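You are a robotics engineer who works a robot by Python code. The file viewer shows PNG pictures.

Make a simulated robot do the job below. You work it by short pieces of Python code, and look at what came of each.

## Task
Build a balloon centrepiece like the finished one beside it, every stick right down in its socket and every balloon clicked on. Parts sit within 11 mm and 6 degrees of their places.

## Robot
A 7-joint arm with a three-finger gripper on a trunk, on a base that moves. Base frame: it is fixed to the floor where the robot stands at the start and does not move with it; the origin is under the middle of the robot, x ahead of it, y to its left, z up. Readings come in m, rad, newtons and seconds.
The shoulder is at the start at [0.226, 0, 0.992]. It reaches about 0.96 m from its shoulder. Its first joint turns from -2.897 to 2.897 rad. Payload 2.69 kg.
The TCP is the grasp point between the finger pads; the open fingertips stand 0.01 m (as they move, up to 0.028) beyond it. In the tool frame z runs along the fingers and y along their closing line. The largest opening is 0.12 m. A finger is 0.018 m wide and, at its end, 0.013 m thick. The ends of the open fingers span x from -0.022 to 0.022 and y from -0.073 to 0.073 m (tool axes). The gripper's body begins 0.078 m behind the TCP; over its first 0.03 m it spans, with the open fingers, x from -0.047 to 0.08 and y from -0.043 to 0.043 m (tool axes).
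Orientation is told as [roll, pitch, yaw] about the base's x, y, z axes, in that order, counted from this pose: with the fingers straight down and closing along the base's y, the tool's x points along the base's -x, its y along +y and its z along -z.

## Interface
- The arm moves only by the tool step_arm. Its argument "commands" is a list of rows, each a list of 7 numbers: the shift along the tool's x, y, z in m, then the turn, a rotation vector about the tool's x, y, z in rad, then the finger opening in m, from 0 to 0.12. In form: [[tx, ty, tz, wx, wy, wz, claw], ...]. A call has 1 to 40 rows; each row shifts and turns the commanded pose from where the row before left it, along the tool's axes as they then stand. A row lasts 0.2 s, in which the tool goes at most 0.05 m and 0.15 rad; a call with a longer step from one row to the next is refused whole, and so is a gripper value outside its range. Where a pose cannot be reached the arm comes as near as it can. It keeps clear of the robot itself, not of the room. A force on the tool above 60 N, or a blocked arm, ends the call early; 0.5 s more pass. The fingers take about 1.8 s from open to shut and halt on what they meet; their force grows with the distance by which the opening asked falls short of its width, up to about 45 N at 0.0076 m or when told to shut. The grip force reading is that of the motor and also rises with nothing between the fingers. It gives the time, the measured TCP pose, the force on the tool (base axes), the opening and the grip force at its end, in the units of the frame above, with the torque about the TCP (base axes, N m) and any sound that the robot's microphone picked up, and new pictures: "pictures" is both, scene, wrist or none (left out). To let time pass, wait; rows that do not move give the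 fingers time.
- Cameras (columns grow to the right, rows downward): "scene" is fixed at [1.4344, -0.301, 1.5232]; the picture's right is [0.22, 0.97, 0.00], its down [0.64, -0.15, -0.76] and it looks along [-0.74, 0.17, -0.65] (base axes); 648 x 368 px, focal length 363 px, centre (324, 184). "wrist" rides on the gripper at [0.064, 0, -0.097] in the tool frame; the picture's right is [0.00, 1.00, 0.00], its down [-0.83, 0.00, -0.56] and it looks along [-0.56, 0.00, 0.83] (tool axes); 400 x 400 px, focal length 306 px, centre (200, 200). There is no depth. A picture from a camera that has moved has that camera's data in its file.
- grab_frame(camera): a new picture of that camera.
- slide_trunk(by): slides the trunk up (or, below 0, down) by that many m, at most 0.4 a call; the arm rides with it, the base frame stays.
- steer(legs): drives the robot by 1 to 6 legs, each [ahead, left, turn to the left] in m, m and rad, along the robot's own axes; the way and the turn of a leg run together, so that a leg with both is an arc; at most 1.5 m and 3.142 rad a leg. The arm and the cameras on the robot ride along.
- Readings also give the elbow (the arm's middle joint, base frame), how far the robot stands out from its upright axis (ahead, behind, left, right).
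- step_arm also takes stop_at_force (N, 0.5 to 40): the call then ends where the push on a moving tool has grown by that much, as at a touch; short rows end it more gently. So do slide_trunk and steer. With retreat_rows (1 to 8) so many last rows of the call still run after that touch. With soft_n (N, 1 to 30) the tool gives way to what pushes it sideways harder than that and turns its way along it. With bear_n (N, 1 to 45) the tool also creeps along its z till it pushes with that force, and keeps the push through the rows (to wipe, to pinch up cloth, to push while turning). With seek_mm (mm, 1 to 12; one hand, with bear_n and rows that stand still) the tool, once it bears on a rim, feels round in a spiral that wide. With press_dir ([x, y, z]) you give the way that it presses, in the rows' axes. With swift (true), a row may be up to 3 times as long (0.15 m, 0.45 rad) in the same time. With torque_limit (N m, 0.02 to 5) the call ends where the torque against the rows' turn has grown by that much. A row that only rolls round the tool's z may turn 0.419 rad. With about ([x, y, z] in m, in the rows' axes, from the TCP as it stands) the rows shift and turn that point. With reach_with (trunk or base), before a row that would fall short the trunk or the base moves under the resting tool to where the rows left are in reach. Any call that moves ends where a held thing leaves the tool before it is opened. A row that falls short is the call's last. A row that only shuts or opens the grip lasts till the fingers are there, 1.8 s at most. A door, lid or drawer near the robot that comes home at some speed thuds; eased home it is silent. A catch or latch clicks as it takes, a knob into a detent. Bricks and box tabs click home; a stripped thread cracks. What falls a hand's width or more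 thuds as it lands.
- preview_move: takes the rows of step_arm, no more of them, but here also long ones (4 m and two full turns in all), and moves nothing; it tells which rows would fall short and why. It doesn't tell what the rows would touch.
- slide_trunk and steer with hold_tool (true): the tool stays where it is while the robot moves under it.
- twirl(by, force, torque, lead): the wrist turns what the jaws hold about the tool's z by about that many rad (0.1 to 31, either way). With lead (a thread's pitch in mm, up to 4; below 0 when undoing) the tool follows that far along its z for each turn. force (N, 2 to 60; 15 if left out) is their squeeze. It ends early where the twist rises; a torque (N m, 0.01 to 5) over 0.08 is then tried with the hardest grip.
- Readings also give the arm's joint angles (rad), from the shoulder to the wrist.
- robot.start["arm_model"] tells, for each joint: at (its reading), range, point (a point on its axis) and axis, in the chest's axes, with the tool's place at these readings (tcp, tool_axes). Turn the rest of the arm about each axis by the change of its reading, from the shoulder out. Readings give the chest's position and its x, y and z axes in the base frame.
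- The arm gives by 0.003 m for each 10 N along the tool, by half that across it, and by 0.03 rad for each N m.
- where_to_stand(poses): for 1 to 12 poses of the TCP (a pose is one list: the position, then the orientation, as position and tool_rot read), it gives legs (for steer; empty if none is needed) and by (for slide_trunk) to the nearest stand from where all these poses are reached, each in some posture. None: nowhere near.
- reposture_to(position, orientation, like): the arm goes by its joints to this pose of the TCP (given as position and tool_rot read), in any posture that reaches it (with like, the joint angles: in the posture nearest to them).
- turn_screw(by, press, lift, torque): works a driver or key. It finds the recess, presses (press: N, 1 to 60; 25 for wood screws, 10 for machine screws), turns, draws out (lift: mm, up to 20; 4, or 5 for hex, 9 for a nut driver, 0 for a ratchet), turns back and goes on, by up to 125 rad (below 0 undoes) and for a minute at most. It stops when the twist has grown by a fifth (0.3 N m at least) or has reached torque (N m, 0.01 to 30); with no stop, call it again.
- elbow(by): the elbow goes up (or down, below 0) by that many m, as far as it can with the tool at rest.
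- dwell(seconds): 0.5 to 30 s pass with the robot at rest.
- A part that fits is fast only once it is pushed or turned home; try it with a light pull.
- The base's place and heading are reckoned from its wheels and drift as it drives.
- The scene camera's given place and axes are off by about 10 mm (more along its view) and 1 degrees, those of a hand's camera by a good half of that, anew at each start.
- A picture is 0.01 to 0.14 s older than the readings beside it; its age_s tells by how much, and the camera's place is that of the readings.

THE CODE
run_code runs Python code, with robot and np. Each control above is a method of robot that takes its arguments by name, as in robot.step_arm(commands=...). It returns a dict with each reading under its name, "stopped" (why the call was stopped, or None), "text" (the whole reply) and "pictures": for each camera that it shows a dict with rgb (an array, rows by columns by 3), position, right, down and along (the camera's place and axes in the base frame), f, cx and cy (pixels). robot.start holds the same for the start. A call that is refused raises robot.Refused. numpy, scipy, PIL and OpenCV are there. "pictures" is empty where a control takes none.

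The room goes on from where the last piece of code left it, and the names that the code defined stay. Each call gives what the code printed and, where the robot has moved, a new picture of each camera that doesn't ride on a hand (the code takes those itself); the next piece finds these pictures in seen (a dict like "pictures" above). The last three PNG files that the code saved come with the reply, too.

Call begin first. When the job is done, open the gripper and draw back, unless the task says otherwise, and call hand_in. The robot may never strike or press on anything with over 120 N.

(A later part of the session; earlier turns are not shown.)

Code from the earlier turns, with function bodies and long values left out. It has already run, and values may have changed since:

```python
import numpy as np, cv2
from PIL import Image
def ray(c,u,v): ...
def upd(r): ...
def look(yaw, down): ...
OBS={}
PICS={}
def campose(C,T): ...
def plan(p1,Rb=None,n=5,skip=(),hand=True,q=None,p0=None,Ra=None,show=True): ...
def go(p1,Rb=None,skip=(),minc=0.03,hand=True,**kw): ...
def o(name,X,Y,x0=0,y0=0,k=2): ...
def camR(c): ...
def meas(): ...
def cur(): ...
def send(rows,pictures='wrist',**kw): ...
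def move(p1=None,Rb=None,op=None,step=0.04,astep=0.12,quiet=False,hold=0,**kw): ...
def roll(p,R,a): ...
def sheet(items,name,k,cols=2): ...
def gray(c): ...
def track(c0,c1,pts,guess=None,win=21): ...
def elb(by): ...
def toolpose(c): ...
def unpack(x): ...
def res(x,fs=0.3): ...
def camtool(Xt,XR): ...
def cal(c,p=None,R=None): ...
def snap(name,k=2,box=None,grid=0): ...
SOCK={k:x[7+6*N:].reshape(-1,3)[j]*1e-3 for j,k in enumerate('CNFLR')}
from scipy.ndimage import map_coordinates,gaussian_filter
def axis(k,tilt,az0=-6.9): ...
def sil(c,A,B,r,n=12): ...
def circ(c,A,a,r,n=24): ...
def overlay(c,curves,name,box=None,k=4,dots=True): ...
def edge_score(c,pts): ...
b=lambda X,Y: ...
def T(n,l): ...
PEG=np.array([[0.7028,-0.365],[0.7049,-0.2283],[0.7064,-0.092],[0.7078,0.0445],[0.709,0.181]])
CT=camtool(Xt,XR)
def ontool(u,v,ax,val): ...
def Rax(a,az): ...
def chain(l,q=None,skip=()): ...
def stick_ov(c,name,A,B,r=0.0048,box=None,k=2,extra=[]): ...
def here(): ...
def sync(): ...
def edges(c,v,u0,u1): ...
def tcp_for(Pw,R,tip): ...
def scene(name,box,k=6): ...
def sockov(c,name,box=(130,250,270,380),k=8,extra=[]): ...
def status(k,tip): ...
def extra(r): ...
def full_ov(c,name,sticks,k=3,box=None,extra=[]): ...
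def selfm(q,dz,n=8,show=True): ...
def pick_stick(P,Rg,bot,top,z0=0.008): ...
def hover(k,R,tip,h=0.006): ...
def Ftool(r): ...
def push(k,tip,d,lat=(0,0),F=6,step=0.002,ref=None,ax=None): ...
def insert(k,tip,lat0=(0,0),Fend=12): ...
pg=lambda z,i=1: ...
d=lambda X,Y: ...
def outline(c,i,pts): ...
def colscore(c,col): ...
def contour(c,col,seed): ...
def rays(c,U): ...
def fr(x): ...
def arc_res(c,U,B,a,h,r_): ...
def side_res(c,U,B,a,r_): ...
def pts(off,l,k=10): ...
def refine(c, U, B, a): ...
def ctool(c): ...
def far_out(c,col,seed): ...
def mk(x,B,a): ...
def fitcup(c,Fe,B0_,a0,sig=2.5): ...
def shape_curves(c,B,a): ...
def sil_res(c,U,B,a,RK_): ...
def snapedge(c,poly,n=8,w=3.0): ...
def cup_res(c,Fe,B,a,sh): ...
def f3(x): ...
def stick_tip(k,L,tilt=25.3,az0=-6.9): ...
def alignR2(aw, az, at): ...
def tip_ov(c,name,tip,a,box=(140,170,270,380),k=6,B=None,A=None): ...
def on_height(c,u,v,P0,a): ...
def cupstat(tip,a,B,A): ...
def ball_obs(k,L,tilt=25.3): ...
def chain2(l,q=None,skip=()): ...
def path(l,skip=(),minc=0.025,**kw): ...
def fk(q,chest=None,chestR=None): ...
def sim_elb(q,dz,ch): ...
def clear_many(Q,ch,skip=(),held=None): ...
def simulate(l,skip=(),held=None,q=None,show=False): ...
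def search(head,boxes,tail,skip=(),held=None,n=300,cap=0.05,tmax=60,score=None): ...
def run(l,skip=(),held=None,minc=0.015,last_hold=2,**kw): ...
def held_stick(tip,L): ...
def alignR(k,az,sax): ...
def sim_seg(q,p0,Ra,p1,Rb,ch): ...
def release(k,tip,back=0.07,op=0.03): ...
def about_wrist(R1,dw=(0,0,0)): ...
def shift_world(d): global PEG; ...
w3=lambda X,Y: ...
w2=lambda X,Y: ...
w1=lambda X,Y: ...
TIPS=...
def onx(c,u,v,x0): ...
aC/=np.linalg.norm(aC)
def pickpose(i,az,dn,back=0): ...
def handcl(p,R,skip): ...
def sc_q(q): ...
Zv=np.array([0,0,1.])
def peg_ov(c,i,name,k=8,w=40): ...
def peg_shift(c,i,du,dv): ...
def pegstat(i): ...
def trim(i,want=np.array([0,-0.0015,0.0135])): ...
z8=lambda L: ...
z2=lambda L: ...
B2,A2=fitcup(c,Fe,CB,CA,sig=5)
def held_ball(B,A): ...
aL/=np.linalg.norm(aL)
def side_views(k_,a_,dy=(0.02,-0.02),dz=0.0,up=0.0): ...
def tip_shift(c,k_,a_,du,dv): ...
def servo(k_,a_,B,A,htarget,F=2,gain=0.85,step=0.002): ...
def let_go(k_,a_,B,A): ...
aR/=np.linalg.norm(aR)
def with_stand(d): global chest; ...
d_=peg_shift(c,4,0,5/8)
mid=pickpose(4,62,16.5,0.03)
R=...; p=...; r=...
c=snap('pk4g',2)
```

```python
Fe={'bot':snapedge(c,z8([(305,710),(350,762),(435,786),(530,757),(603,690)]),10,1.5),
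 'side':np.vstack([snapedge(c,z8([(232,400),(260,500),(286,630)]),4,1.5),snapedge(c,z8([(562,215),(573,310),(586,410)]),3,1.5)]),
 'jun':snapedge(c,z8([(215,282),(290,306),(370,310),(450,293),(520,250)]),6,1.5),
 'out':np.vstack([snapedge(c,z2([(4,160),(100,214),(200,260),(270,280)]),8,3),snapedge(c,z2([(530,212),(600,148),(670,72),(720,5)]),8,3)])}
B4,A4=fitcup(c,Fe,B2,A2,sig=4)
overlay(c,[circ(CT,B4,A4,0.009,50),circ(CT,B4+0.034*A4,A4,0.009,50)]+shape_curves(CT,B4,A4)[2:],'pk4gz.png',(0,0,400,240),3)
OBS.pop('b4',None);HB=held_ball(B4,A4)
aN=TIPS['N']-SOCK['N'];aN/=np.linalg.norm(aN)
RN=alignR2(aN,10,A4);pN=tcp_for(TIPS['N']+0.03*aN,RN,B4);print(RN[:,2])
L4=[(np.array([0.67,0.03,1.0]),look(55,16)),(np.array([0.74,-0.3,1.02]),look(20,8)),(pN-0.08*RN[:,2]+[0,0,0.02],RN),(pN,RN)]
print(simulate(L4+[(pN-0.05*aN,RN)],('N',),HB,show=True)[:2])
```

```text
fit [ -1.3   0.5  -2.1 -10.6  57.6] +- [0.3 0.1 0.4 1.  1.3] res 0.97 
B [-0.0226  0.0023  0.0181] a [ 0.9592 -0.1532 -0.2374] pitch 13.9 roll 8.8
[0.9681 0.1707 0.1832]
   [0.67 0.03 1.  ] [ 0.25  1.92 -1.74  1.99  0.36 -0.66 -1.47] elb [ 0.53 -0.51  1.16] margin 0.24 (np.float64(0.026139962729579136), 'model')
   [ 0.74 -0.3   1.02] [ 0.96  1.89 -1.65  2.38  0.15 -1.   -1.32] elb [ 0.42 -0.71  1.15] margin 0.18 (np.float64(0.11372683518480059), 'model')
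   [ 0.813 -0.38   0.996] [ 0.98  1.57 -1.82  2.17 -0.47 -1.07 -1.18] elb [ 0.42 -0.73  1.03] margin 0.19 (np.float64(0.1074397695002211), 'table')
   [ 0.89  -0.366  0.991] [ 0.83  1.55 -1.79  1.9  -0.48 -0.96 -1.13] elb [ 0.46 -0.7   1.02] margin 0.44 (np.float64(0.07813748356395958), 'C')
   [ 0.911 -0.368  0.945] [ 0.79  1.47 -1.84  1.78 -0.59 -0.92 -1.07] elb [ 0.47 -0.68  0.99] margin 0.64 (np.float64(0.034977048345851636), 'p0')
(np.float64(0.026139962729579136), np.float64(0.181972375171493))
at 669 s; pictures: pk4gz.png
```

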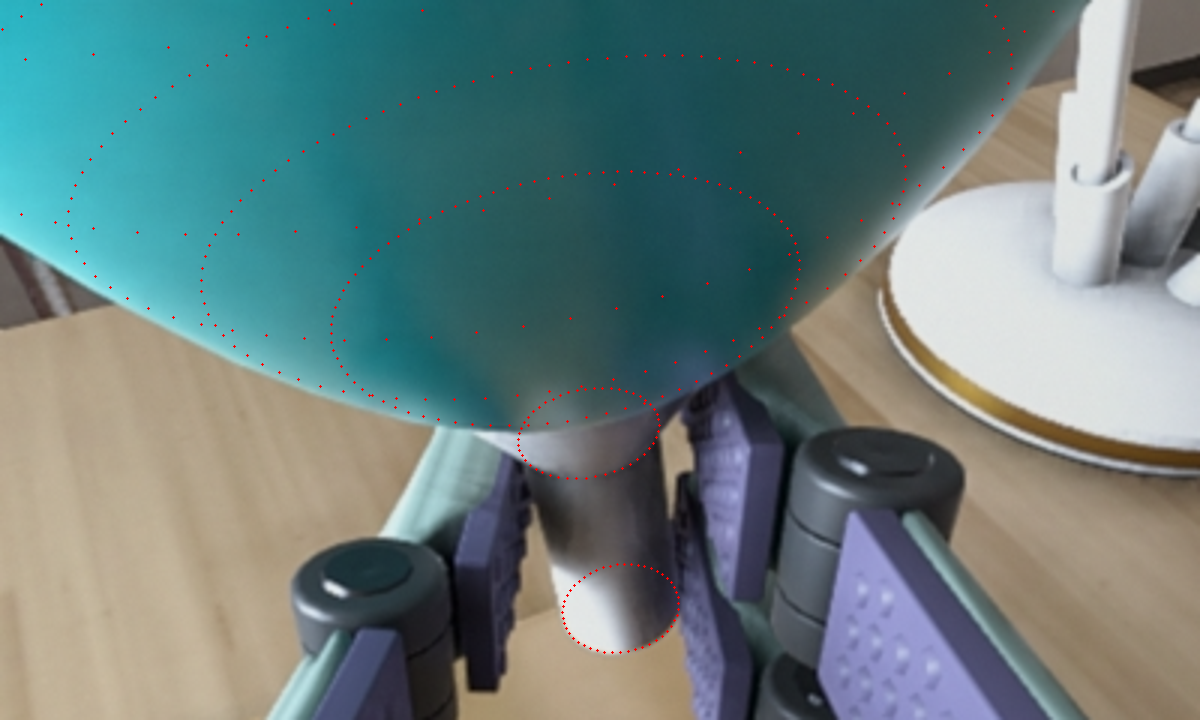

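```python
r=run(L4[:3],(),HB,step=0.025,astep=0.08)
c1=snap('pNa',2)
if r: r=run(L4[3:],('N',),HB,step=0.012,astep=0.08)
c=snap('pNb',2);cupstat(TIPS['N'],aN,B4,A4)
tip_ov(c,'pNbz.png',TIPS['N'],aN,B=B4,A=A4,box=(160,160,270,310),k=8);
```

```text
0 cl 0.026 [0.246, 1.925, -1.74, 1.981, 0.365, -0.653, -1.466] elb [0.5322, -0.5071, 1.1561] None []
1 cl 0.114 [0.956, 1.834, -1.63, 2.374, 0.171, -1.005, -1.393] elb [0.4205, -0.7151, 1.1305] None []
2 cl 0.085 [0.99, 1.51, -1.782, 2.168, -0.468, -1.049, -1.25] elb [0.4149, -0.7347, 1.0086] None []
0 cl 0.078 [0.838, 1.487, -1.745, 1.892, -0.475, -0.929, -1.206] elb [0.4556, -0.6961, 1.0021] None []
cup above tip 29.4 off [ 0.4 -0.6  1.9] axis err mrad [-0.  1. -2.]
at 677 s; pictures: scene, pNa.png, pNb.png, pNbz.png
```

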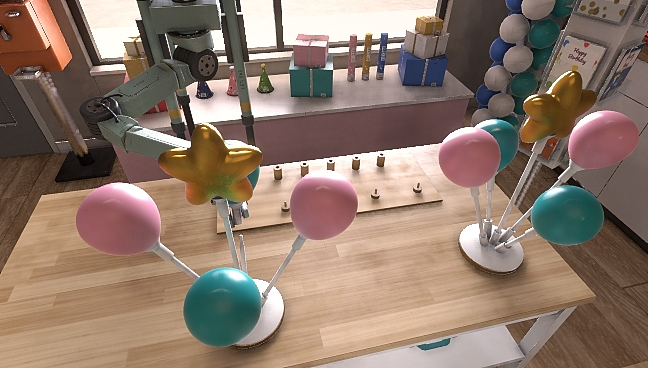

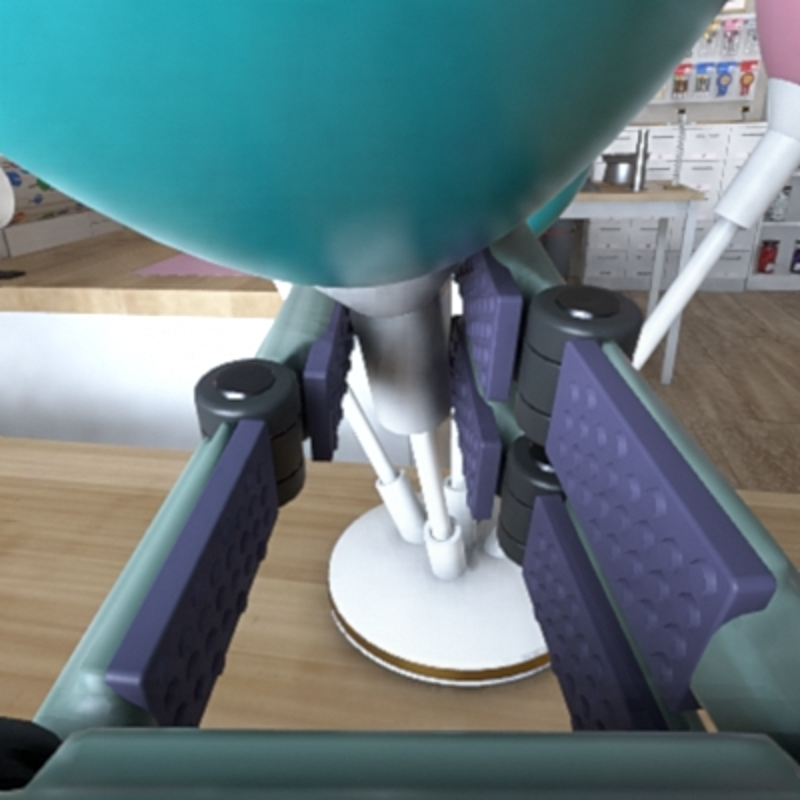

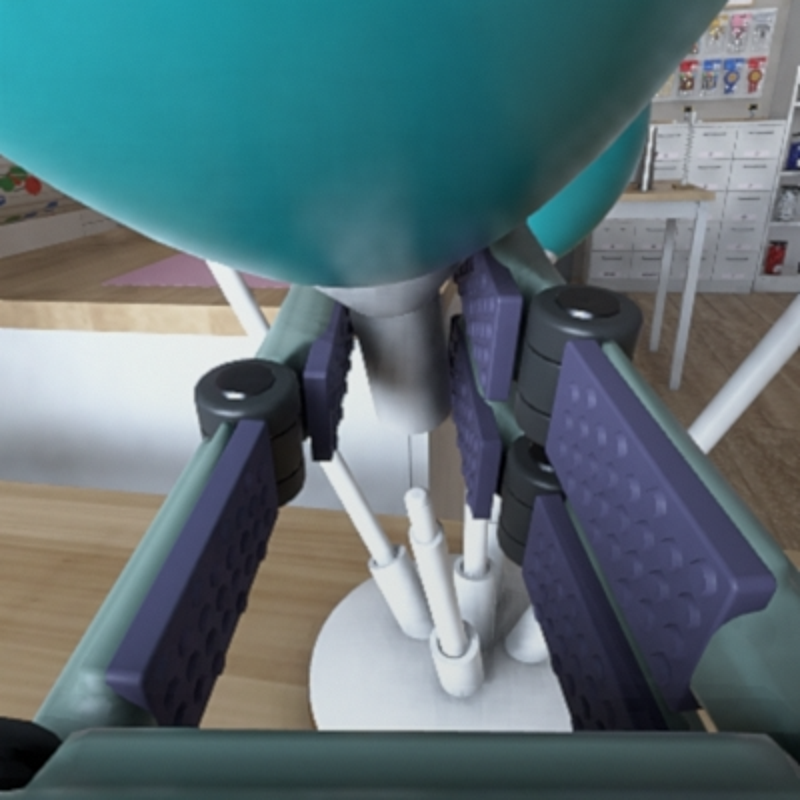

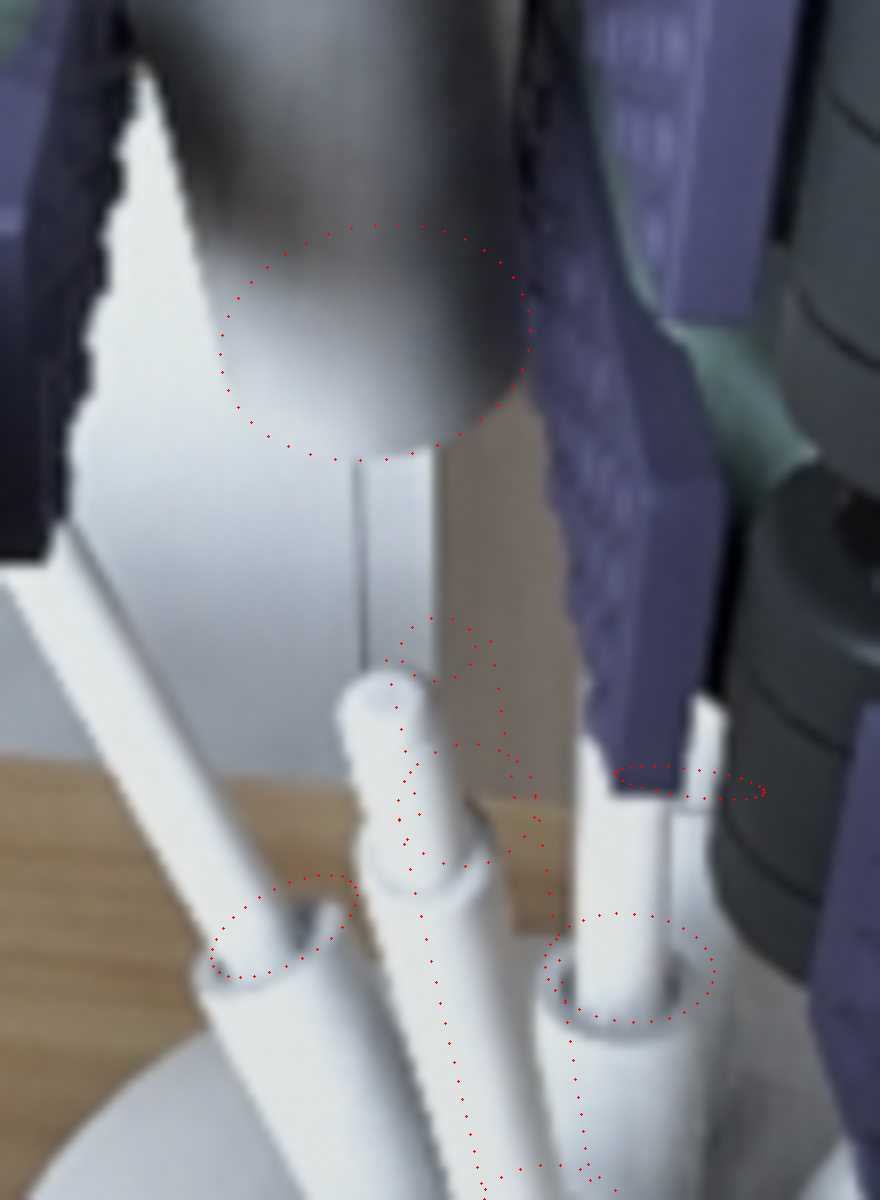

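```python
tip_shift(c,'N',aN,-48/8,41/8)
bx=side_views('N',aN,(0.016,-0.016))
```

```text
tip shift [-3.2  3.1 -1.6]
sA 148 219
sB 212 218
at 679 s; pictures: scene, sAB.png
```

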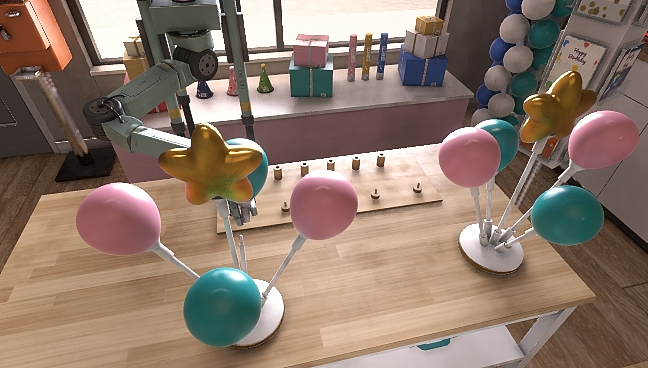

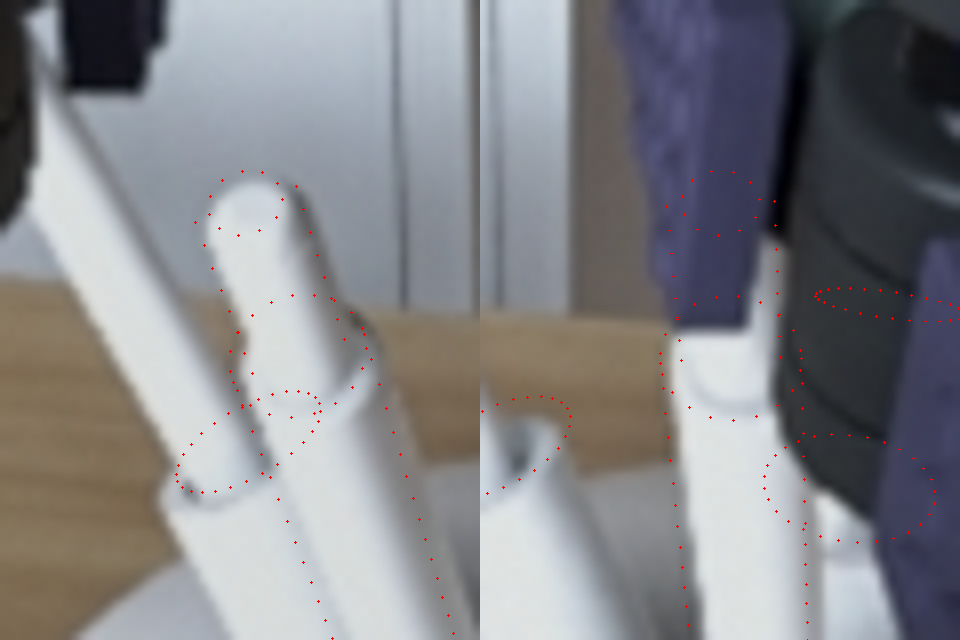

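```python
tip_shift(PICS['sA'],'N',aN,1.0,0.3)
move(tcp_for(TIPS['N']+0.026*aN,RN,B4),RN,step=0.008,hold=3,quiet=True)
servo('N',aN,B4,A4,0.015,step=0.004)
c=snap('pNc',0)
tip_ov(c,'pNcz.png',TIPS['N'],aN,B=B4,A=A4,box=(170,180,250,300),k=8);
```

```text
tip shift [-0.1 -0.6 -0. ]
h 15.8 off [0.1 0.4 0.3] Fax -0.1 Ftool [-0.1  0.1  0.1] op 0.0219 None []
at 682 s; pictures: scene, pNcz.png
```

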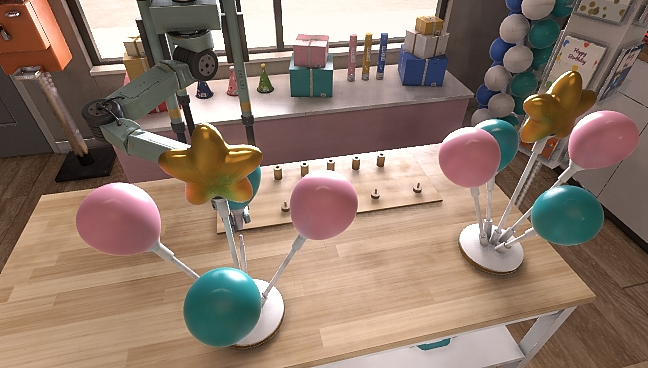

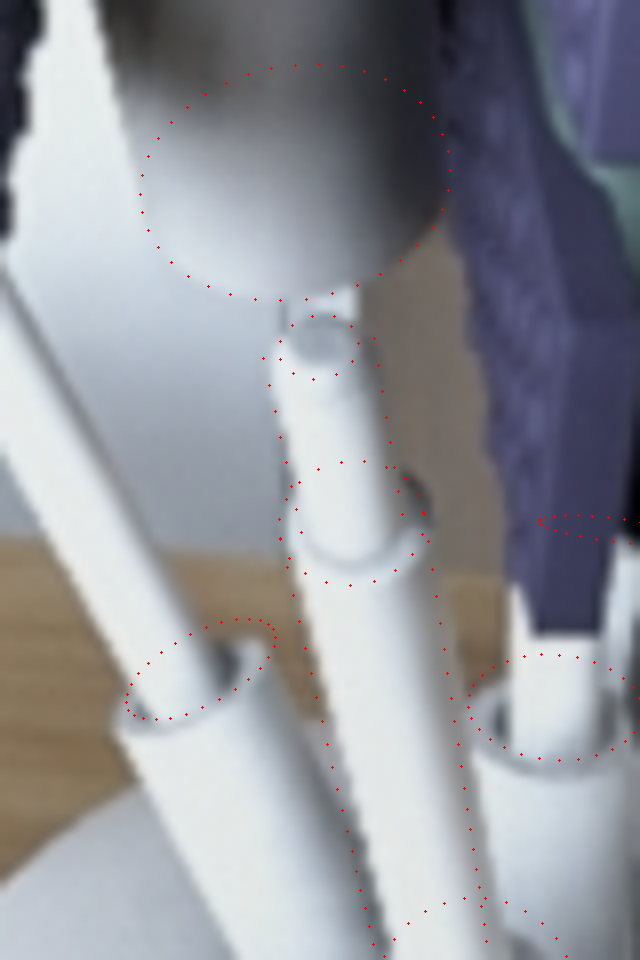

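```python
tip_shift(c,'N',aN,0.3,-0.5)
for ht in (0.010,0.005,0.001,-0.004,-0.009,-0.013):
    r,h,off,fa=servo('N',aN,B4,A4,ht,gain=0.7)
    if r['stopped'] or fa>1.5: break
c=snap('pNe',0)
tip_ov(c,'pNez.png',TIPS['N'],aN,B=B4,A=A4,box=(160,160,260,300),k=6);
```

```text
tip shift [ 0.3 -0.1  0.1]
h 9.6 off [-0.4 -1.6 -0.4] Fax 0.0 Ftool [ 0.  -0.  -0.1] op 0.0219 None []
h 4.4 off [0.5 0.8 1.6] Fax -0.2 Ftool [-0.2  0.1 -0. ] op 0.0219 None []
h 1.5 off [-0.1  0.3 -0.5] Fax -0.1 Ftool [-0.1  0.  -0.1] op 0.0219 None []
h -4.3 off [0.6 1.3 1.4] Fax -0.1 Ftool [-0.1 -0.  -0. ] op 0.0219 None []
h -8.3 off [-0.   0.  -0.1] Fax -0.1 Ftool [-0.1  0.1 -0. ] op 0.0219 None []
h -13.3 off [-0.1 -0.3 -0.1] Fax 0.0 Ftool [0. 0. 0.] op 0.0219 None []
at 691 s; pictures: scene, pNez.png
```

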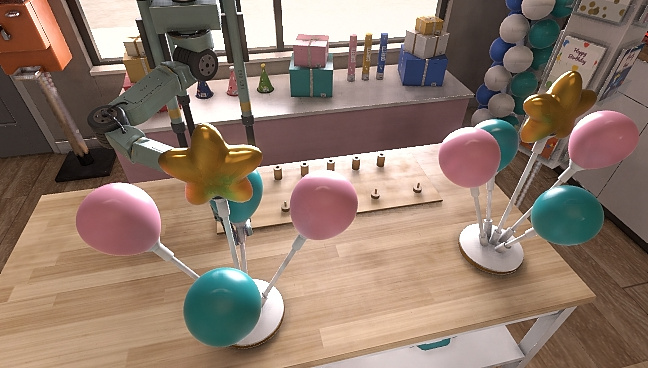

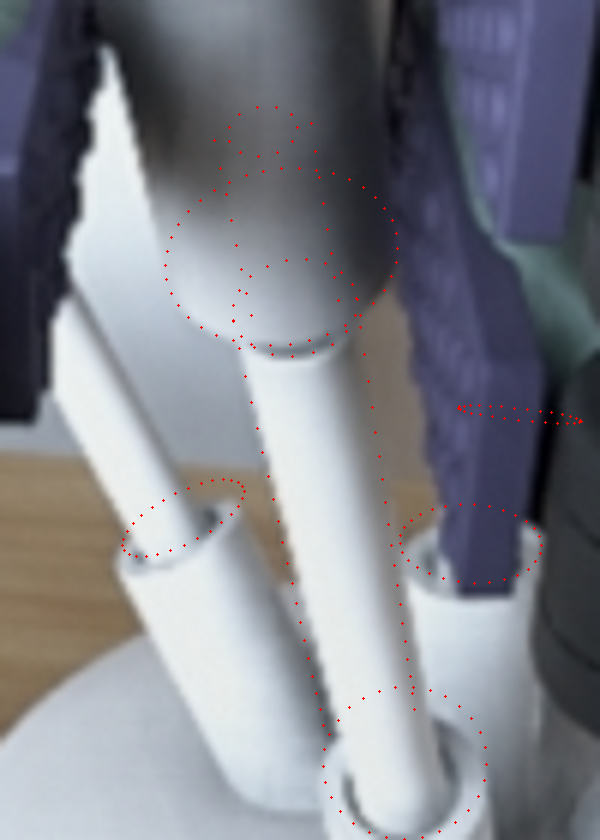

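```python
ok=False
for ht in (-0.017,-0.0205,-0.022,-0.0235,-0.025):
    r,h,off,fa=servo('N',aN,B4,A4,ht,gain=0.5,F=5)
    if 'snap' in r['text']: ok=True
    if r['stopped'] or fa>4.5 or ok: break
if ok: let_go('N',aN,B4,A4)
c=snap('pNf',2)
```

```text
h -17.0 off [ 0.  -0.7  0.5] Fax -0.0 Ftool [-0.   0.1 -0.1] op 0.0219 None []
h -19.5 off [0.2 1.  0.2] Fax 0.3 Ftool [ 0.5  0.6 -0. ] op 0.0219 None ['heard: snap']
cup above tip -19.7 off [0.2 0.8 0.3] axis err mrad [ 1. -0.  5.]
press [ 4.3  0.9 -1.5] -0.019740647864601654 None ['mean force: [-2.06, -1.43, 3.91]']
cup above tip -19.5 off [0.2 0.7 0.3] axis err mrad [1. 1. 5.]
unload [1.  0.9 0.2] -0.01954570400506672 ['mean force: [0.14, -0.9, 0.95]']
0.0256 [0.2 0.2 0. ] ['mean force: [0.01, -0.21, 0.22]']
0.0459 [-0.   0.1 -0.2] ['mean force: [-0.13, -0.1, -0.07]']
t 702.7 p [0.8404, -0.379, 0.9232] rot [-2.917, 1.382, 0.401] F [-1.0, -0.6, 0.0] T [0.0, -0.02, 0.0] op 0.0459 g 0.1 
   q [0.937, 1.377, -1.88, 2.002, -0.663, -1.0, -1.171] elb [0.4211, -0.7195, 0.9592] trunk [-0.616, -0.002] stop None {}
   err mm/mrad [array([-0.2,  1. ,  2.3]), array([-4.2, -0.5, -2.8]), array([0.5, 1.4, 1.2])]
['mean force: [-0.26, 0.2, 0.15]']
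at 703 s; pictures: scene, pNf.png
```

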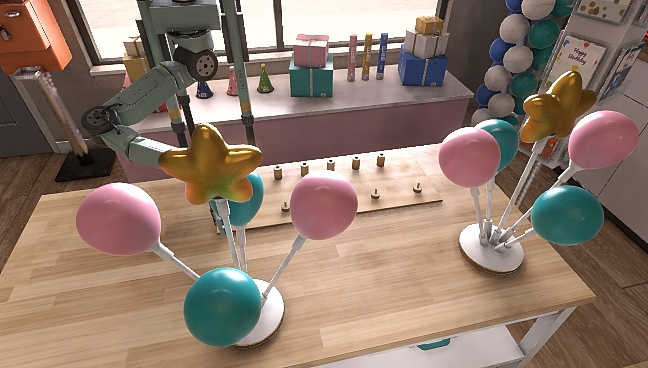

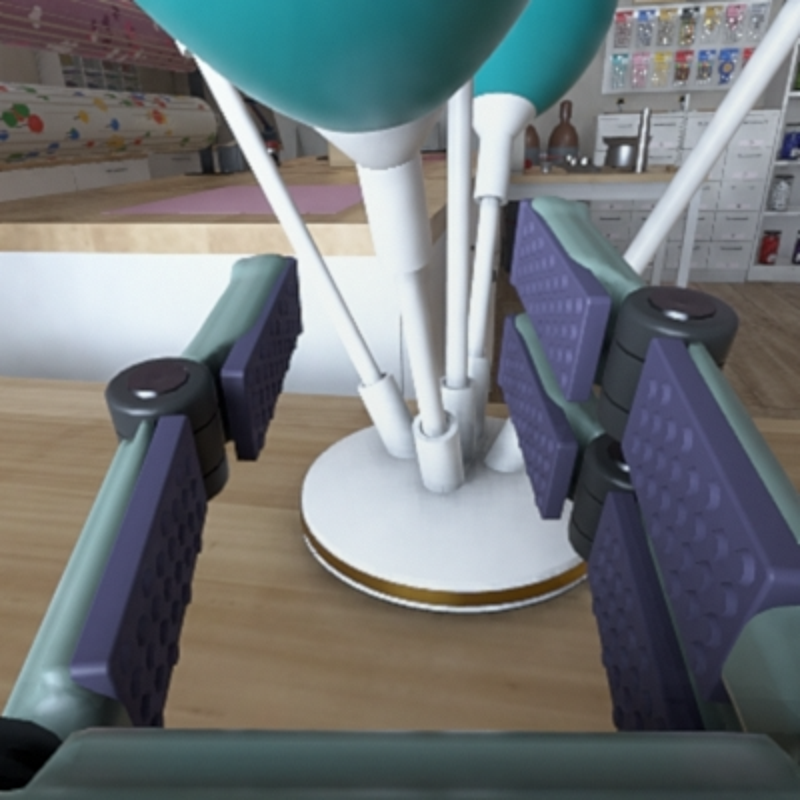

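```python
p,R=cur();bk=-np.array([R[0,2],R[1,2],0]);bk/=np.linalg.norm(bk)
L5=[(p+0.06*bk+[0,0,0.005],R),(np.array([0.72,-0.40,0.97]),look(12,0)),(np.array([0.68,-0.38,1.02]),look(15,0))]
print(simulate(L5,(),None,show=True)[:2])
r=run(L5[:1],(),None,step=0.01,minc=0.0,stop_at_force=2)
c=snap('v0',2)
```

```text
[ 0.781 -0.39   0.926] [ 1.07  1.38 -1.94  2.2  -0.69 -1.06 -1.21] elb [ 0.39 -0.74  0.96] margin 0.37 (np.float64(0.02164452335393801), 'BN')
   [ 0.72 -0.4   0.97] [ 1.2   1.62 -1.83  2.48 -0.29 -1.07 -1.34] elb [ 0.35 -0.77  1.05] margin 0.09 (np.float64(0.051825215482688314), 'table')
   [ 0.68 -0.38  1.02] [ 1.24  1.72 -1.69  2.61 -0.13 -1.09 -1.35] elb [ 0.34 -0.78  1.09] margin -0.05 (np.float64(0.09402379738642075), 'BN')
(np.float64(0.02164452335393801), np.float64(-0.04506893837498893))
0 cl 0.022 [1.058, 1.382, -1.934, 2.196, -0.682, -1.066, -1.22] elb [0.3893, -0.7427, 0.9619] None []
at 706 s; pictures: scene, v0.png
```

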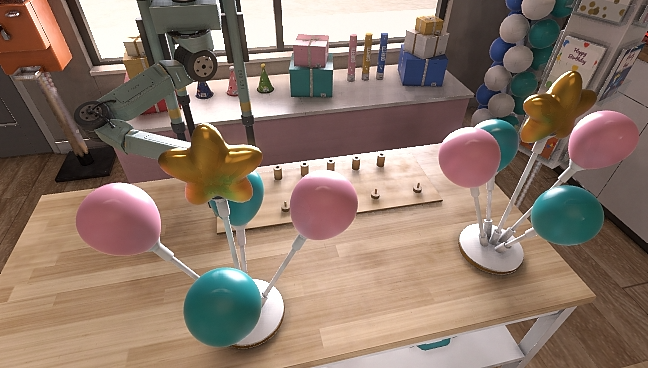

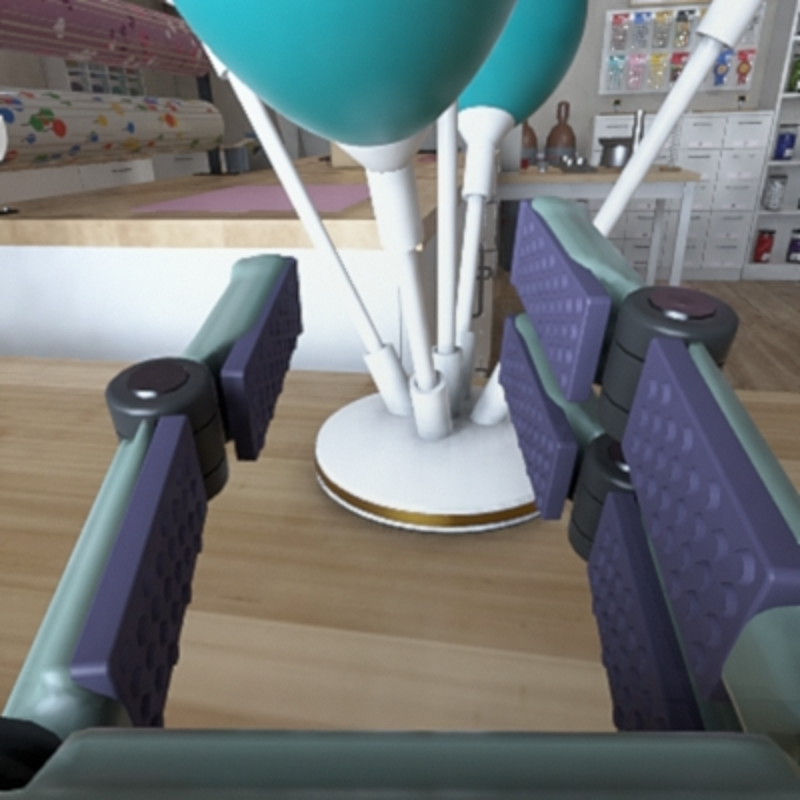

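```python
for k_,a_ in (('C',aC),('L',aL),('R',aR),('N',aN)):
    print(k_,'exposed stick',round(float((TIPS[k_]-0.0203*a_-SOCK[k_])@a_),4))
L5=[(np.array([0.72,-0.40,0.97]),look(12,0)),(np.array([0.70,-0.33,1.06]),look(8,0)),(np.array([0.70,-0.27,1.16]),look(-8,-8))]
out=simulate(L5,(),None,show=True);print(out[:2])
r=run(L5[:2],(),None,step=0.02,astep=0.08,op=0.12) 
if r: c1=snap('v1',2)
```

```text
C exposed stick 0.2454
L exposed stick 0.1649
R exposed stick 0.1656
N exposed stick 0.0875
   [ 0.72 -0.4   0.97] [ 1.2   1.62 -1.83  2.48 -0.29 -1.07 -1.35] elb [ 0.35 -0.77  1.05] margin 0.09 (np.float64(0.05187080540649819), 'table')
   [ 0.7  -0.33  1.06] [ 0.95  1.75 -1.55  2.53  0.1  -1.42 -1.44] elb [ 0.43 -0.72  1.1 ] margin 0.03 (np.float64(0.08507643897249154), 'BN')
   [ 0.7  -0.27  1.16] [ 0.53  1.9  -1.44  2.31  0.23 -1.91 -1.49] elb [ 0.5  -0.6   1.16] margin 0.05 (np.float64(0.10243586784800443), 'BN')
(np.float64(0.05187080540649819), np.float64(0.032557097231260546))
0 cl 0.052 [1.185, 1.635, -1.822, 2.477, -0.267, -1.08, -1.339] elb [0.3543, -0.775, 1.0531] None []
1 cl 0.085 [0.948, 1.765, -1.538, 2.524, 0.12, -1.408, -1.429] elb [0.426, -0.7208, 1.1096] None []
at 709 s; pictures: scene, v1.png
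```

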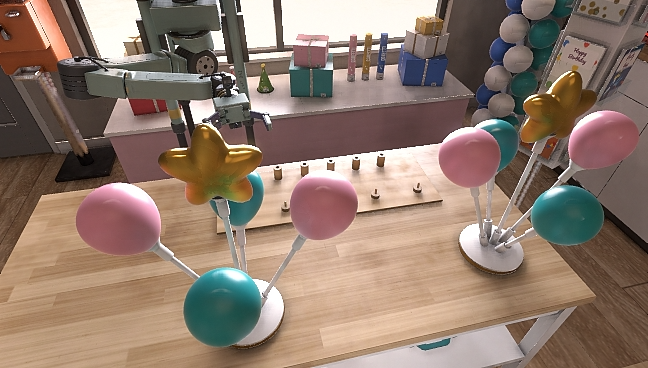

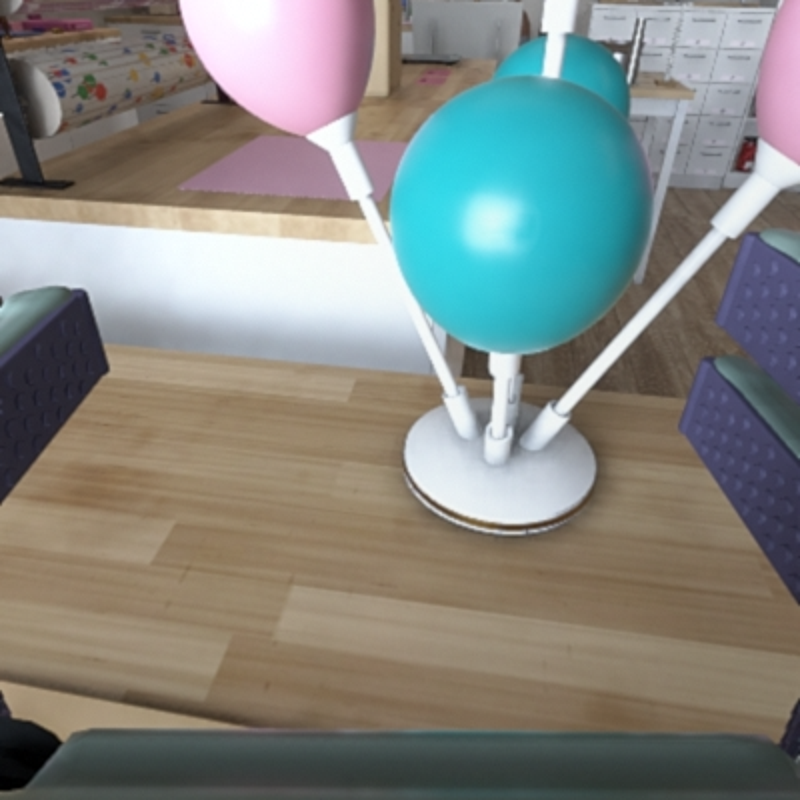

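```python
L6=[(np.array([0.72,-0.34,1.20]),look(0,0)),(np.array([0.74,-0.34,1.32]),look(-5,2))]
print(simulate(L6,(),None,show=True)[:2])
L7=[(np.array([0.72,-0.1,1.26]),look(48,0))]
print(simulate(L6+L7,(),None,show=True)[:2])
r=run(L6,(),None,step=0.025,astep=0.08)
if r:
    c1=snap('v2',2)
    r=run(L7,(),None,step=0.025,astep=0.08)
    if r: c2=snap('v3',2)
```

```text
[ 0.72 -0.34  1.2 ] [ 0.91  1.94 -1.18  2.32  0.53 -1.47 -1.58] elb [ 0.42 -0.69  1.18] margin 0.05 (np.float64(0.09944012690120815), 'BN')
   [ 0.74 -0.34  1.32] [ 0.74  1.98 -0.96  2.01  0.69 -1.58 -1.89] elb [ 0.45 -0.65  1.2 ] margin 0.18 (np.float64(0.15483904869169082), 'BN')
(np.float64(0.09944012690120815), np.float64(0.05333522337301133))
   [ 0.72 -0.34  1.2 ] [ 0.91  1.94 -1.18  2.32  0.53 -1.47 -1.58] elb [ 0.42 -0.69  1.18] margin 0.05 (np.float64(0.09944012690120815), 'BN')
   [ 0.74 -0.34  1.32] [ 0.74  1.98 -0.96  2.01  0.69 -1.58 -1.89] elb [ 0.45 -0.65  1.2 ] margin 0.18 (np.float64(0.15483904869169082), 'BN')
   [ 0.72 -0.1   1.26] [ 0.5   1.72 -1.06  1.94  0.79 -0.78 -2.16] elb [ 0.52 -0.6   1.11] margin 0.20 (np.float64(0.2318658022780066), 'S0')
(np.float64(0.09944012690120815), np.float64(0.05333522337301133))
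0 cl 0.099 [0.885, 1.885, -1.162, 2.328, 0.517, -1.499, -1.634] elb [0.4286, -0.6979, 1.161] None []
1 cl 0.155 [0.714, 1.955, -0.953, 2.0, 0.675, -1.599, -1.913] elb [0.4575, -0.6478, 1.1932] None []
0 cl 0.232 [0.48, 1.7, -1.051, 1.934, 0.796, -0.806, -2.19] elb [0.5215, -0.5918, 1.1043] None []
at 715 s; pictures: scene, v2.png, v3.png
```

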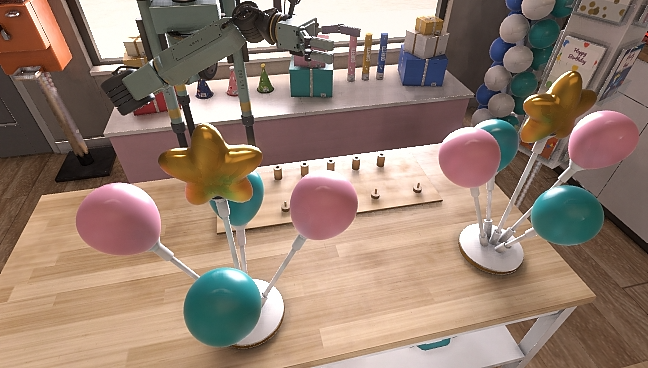

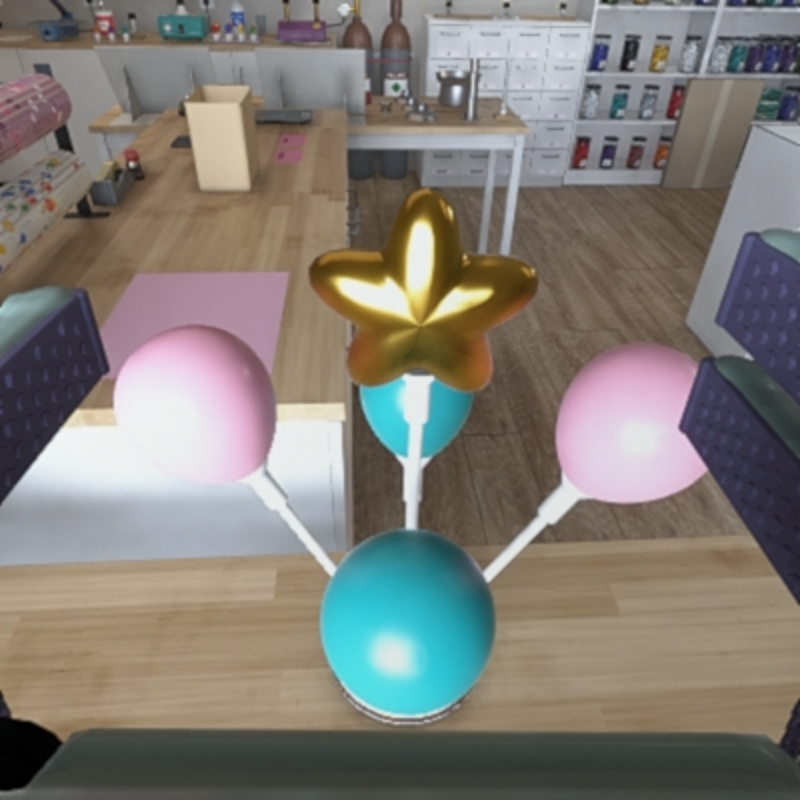

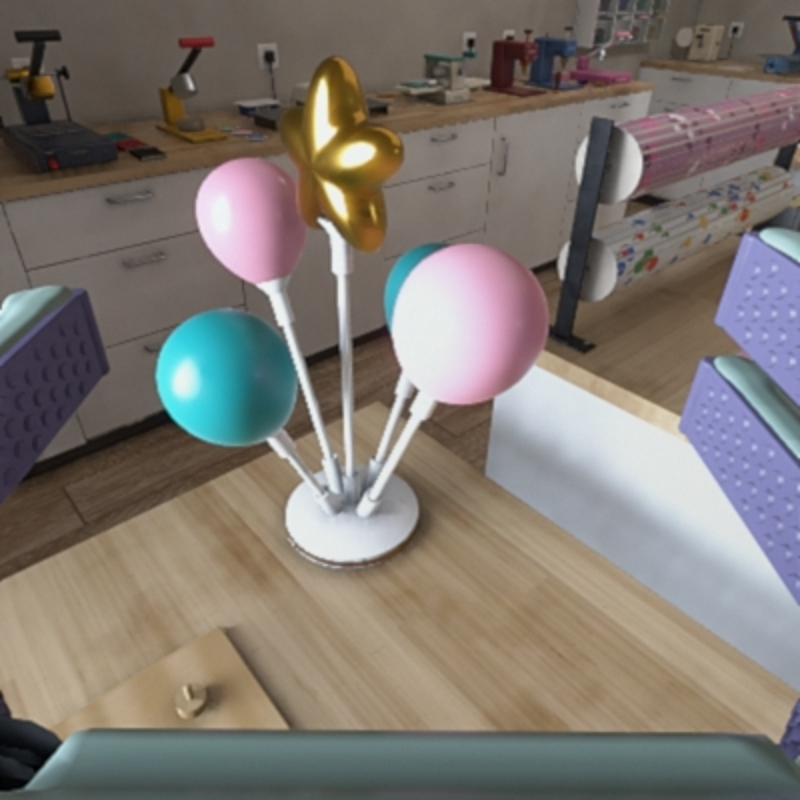

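```python
def az_(A,B): d=A-B;return round(float(np.degrees(np.arctan2(d[1],d[0]))),1),round(float(np.linalg.norm(d[:2])),3)
def hz(n_,X,Y,z): return on_height(PICS[n_],X/2,Y/2,np.array([0,0,z]),Zv)
print('mine  pink line',az_(hz('v2',196,404,1.10),hz('v2',638,423,1.10)),'star arms',az_(hz('v2',322,272,1.21),hz('v2',525,276,1.21)),'lower',az_(hz('v2',370,366,1.143),hz('v2',472,370,1.143)))
print('model pink line',az_(hz('v3',251,218,1.10),hz('v3',470,323,1.10)),'star arms',az_(hz('v3',292,124,1.21),hz('v3',384,152,1.21)))
# balloon centres from apparent size and bearing
def ballc(n_,X,Y,rad,r=0.0555):
    c_=PICS[n_];o_,d_=ray(c_,X/2,Y/2);d_=d_/np.linalg.norm(d_);cs=d_@np.array(c_['along']);return o_+d_*r*c_['f']/(rad/2)/cs
bm=hz('v3',352,514,0.80);bb=np.r_[SOCK['C'][:2],0.8]
for nm,P_,b_ in (('mine N',hz('v2',408,622,1.03),bb),('mine L',hz('v2',196,404,1.10),bb),('mine R',hz('v2',638,423,1.10),bb),('model N',hz('v3',227,376,1.03),bm),('model L',hz('v3',251,218,1.10),bm),('model R',hz('v3',470,323,1.10),bm)):
    print(nm,az_(P_,b_))
print(bm)
```

```text
mine  pink line (82.8, 0.334) star arms (85.2, 0.134) lower (83.0, 0.072)
model pink line (90.3, 0.32) star arms (88.4, 0.128)
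mine N (173.0, 0.134)
mine L (83.9, 0.167)
mine R (-98.3, 0.166)
model N (170.7, 0.116)
model L (85.3, 0.182)
model R (-83.0, 0.139)
[0.9624 0.245  0.8   ]
at 715 s; pictures: none, as the robot has not moved
```

```python
L8=[(np.array([0.62,-0.1,1.24]),look(52,5))]
print(simulate(L8,(),None,show=True)[:2])
r=run(L8,(),None,step=0.025,astep=0.08)
s0=robot.grab_frame(camera='scene')['pictures']['scene']['rgb'].astype(float)
r=upd(robot.dwell(seconds=3));print(r['opening'],extra(r))
s1=robot.grab_frame(camera='scene')['pictures']['scene']['rgb']
print('change',np.abs(gaussian_filter(s1-s0,(1.5,1.5,0))).max())
Image.fromarray(np.vstack([np.array(Image.fromarray(x).resize((1296,736),Image.BICUBIC)) for x in (robot.start['pictures']['scene']['rgb'],s1)])).save('final.png')
```

```text
[ 0.62 -0.1   1.24] [ 0.55  1.73 -0.98  2.19  0.9  -0.95 -2.1 ] elb [ 0.51 -0.61  1.12] margin 0.38 (np.float64(0.2322889747168071), 'table')
(np.float64(0.2322889747168071), np.float64(0.3764912001543035))
0 cl 0.232 [0.543, 1.738, -0.983, 2.176, 0.902, -0.949, -2.1] elb [0.5073, -0.6134, 1.1178] None []
0.1201 ['mean force: [-0.12, -0.06, -0.03]']
change 33.482222476305125
at 719 s; pictures: scene, final.png
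```

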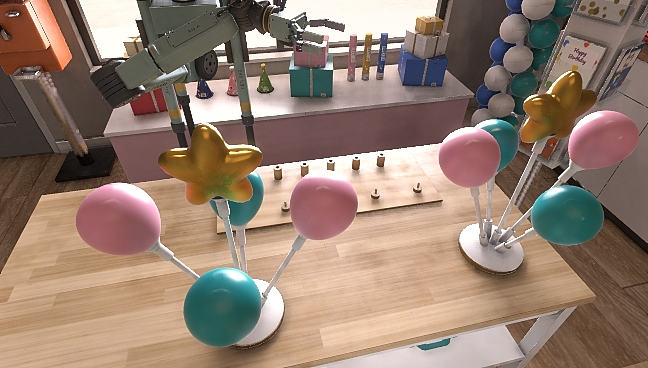

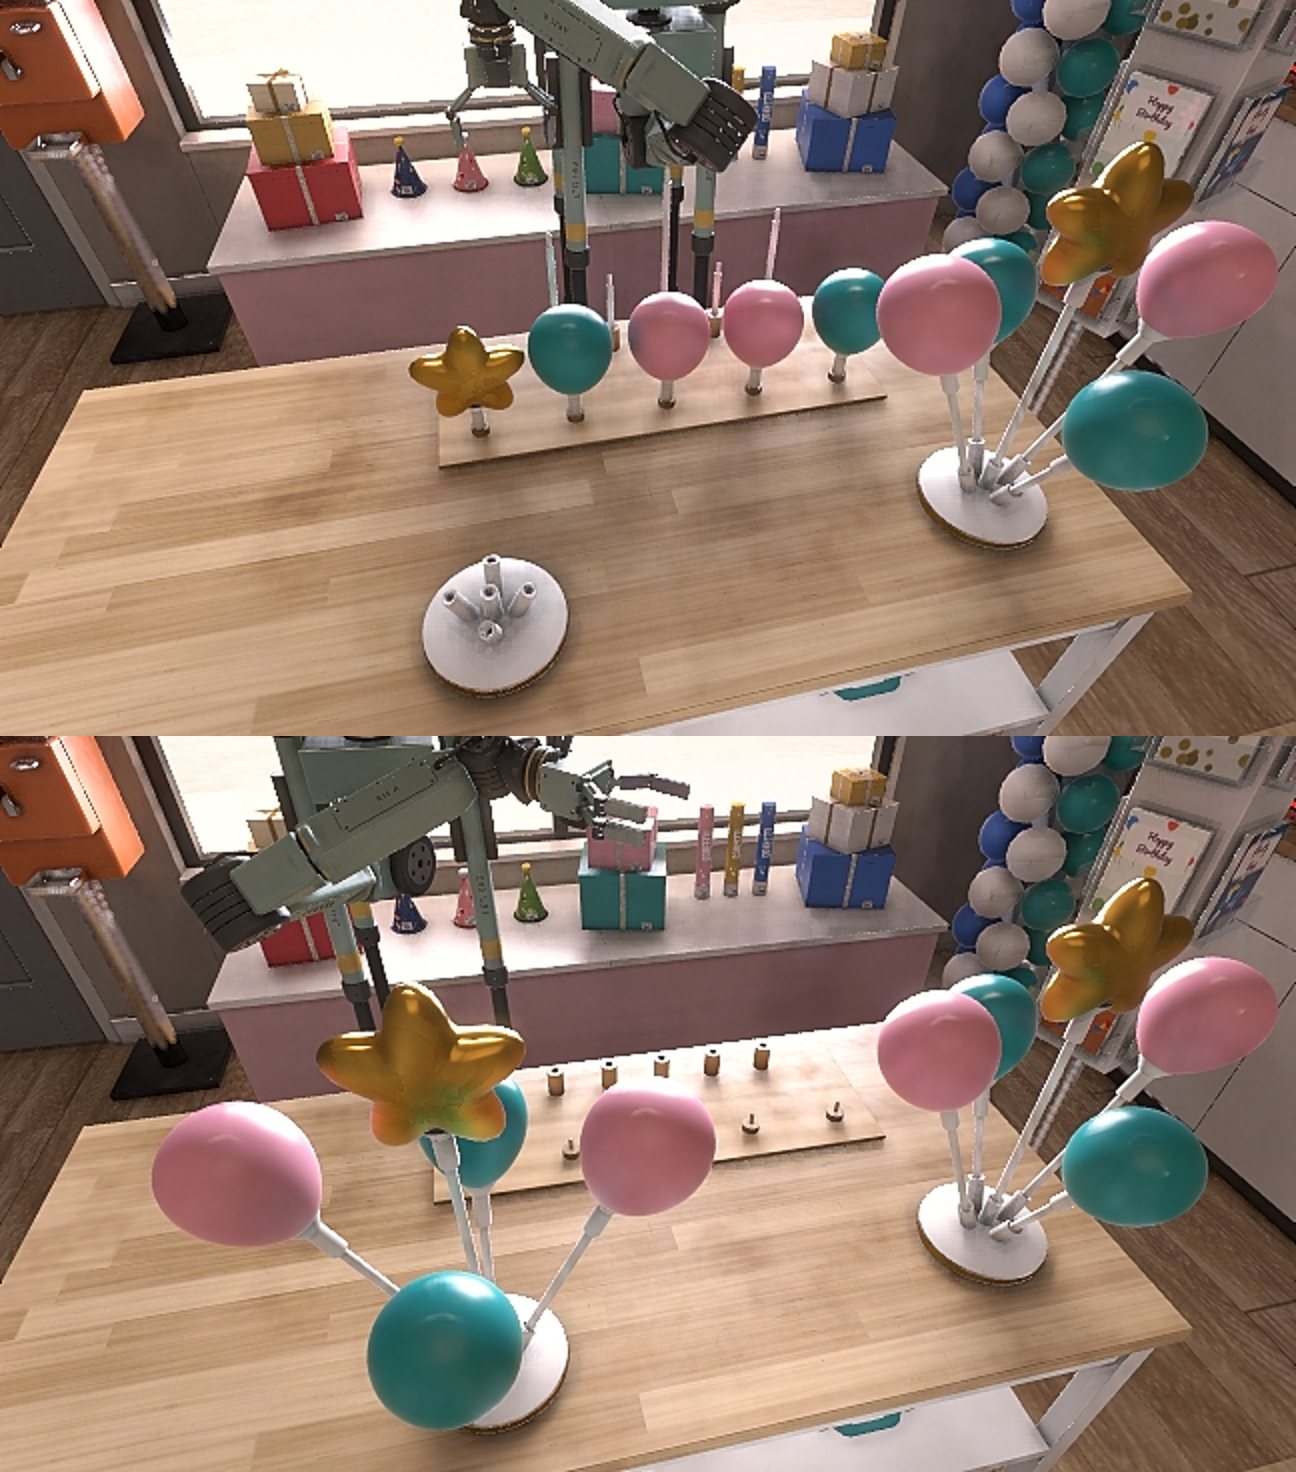

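```python
D=np.abs(gaussian_filter(s1-s0,(1.5,1.5,0))).max(2)
ys,xs=np.nonzero(D>12);print('changed px',len(xs),'x',xs.min(),xs.max(),'y',ys.min(),ys.max())
print('max over the centrepiece',D[120:350,70:360].max().round(1))
r=upd(robot.dwell(seconds=3));s2=robot.grab_frame(camera='scene')['pictures']['scene']['rgb'].astype(float)
print('next 3 s',np.abs(gaussian_filter(s2-s1,(1.5,1.5,0))).max().round(1),extra(r))
```

```text
changed px 1661 x 0 466 y 0 160
max over the centrepiece 29.2
next 3 s 2.9 ['mean force: [0.02, -0.06, -0.06]']
at 722 s; pictures: scene
```

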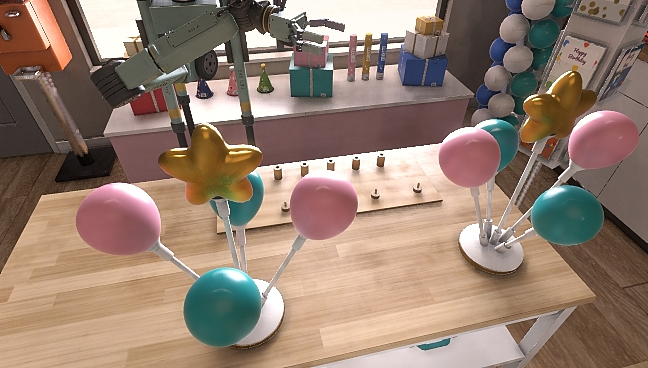

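```python
Image.fromarray(np.vstack([np.array(Image.fromarray(x.astype(np.uint8)[:230,:500]).resize((1000,460),Image.BICUBIC)) for x in (s0,s2,np.repeat(np.clip(D*7,0,255)[...,None],3,2))])).save('diff.png')
```

```text
at 722 s; pictures: diff.png
```

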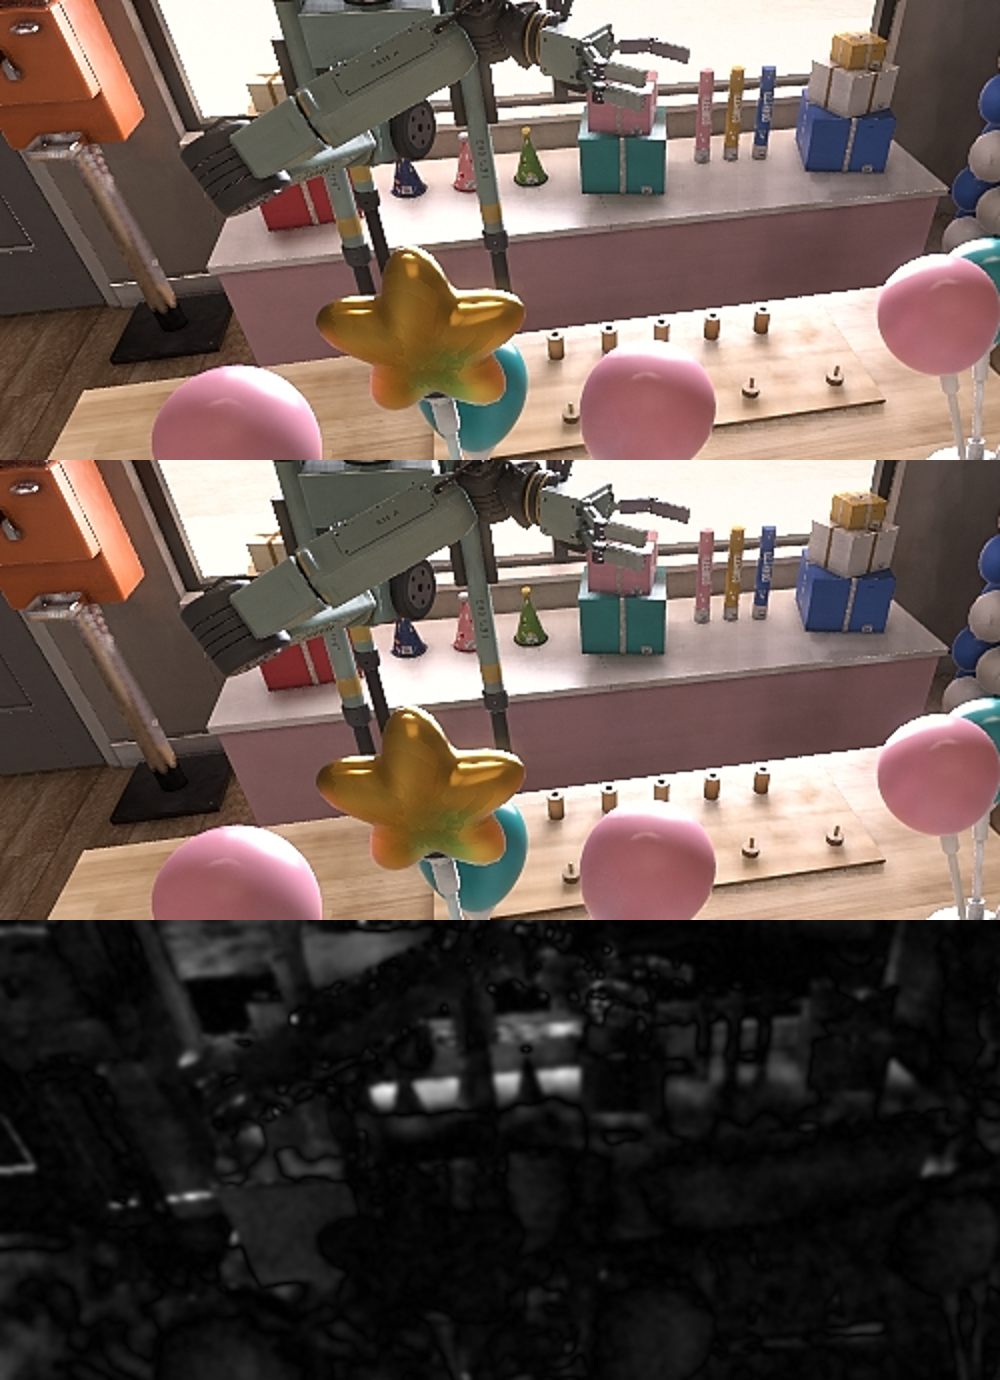

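Request:
hand_in()

```text
Handed in.
```

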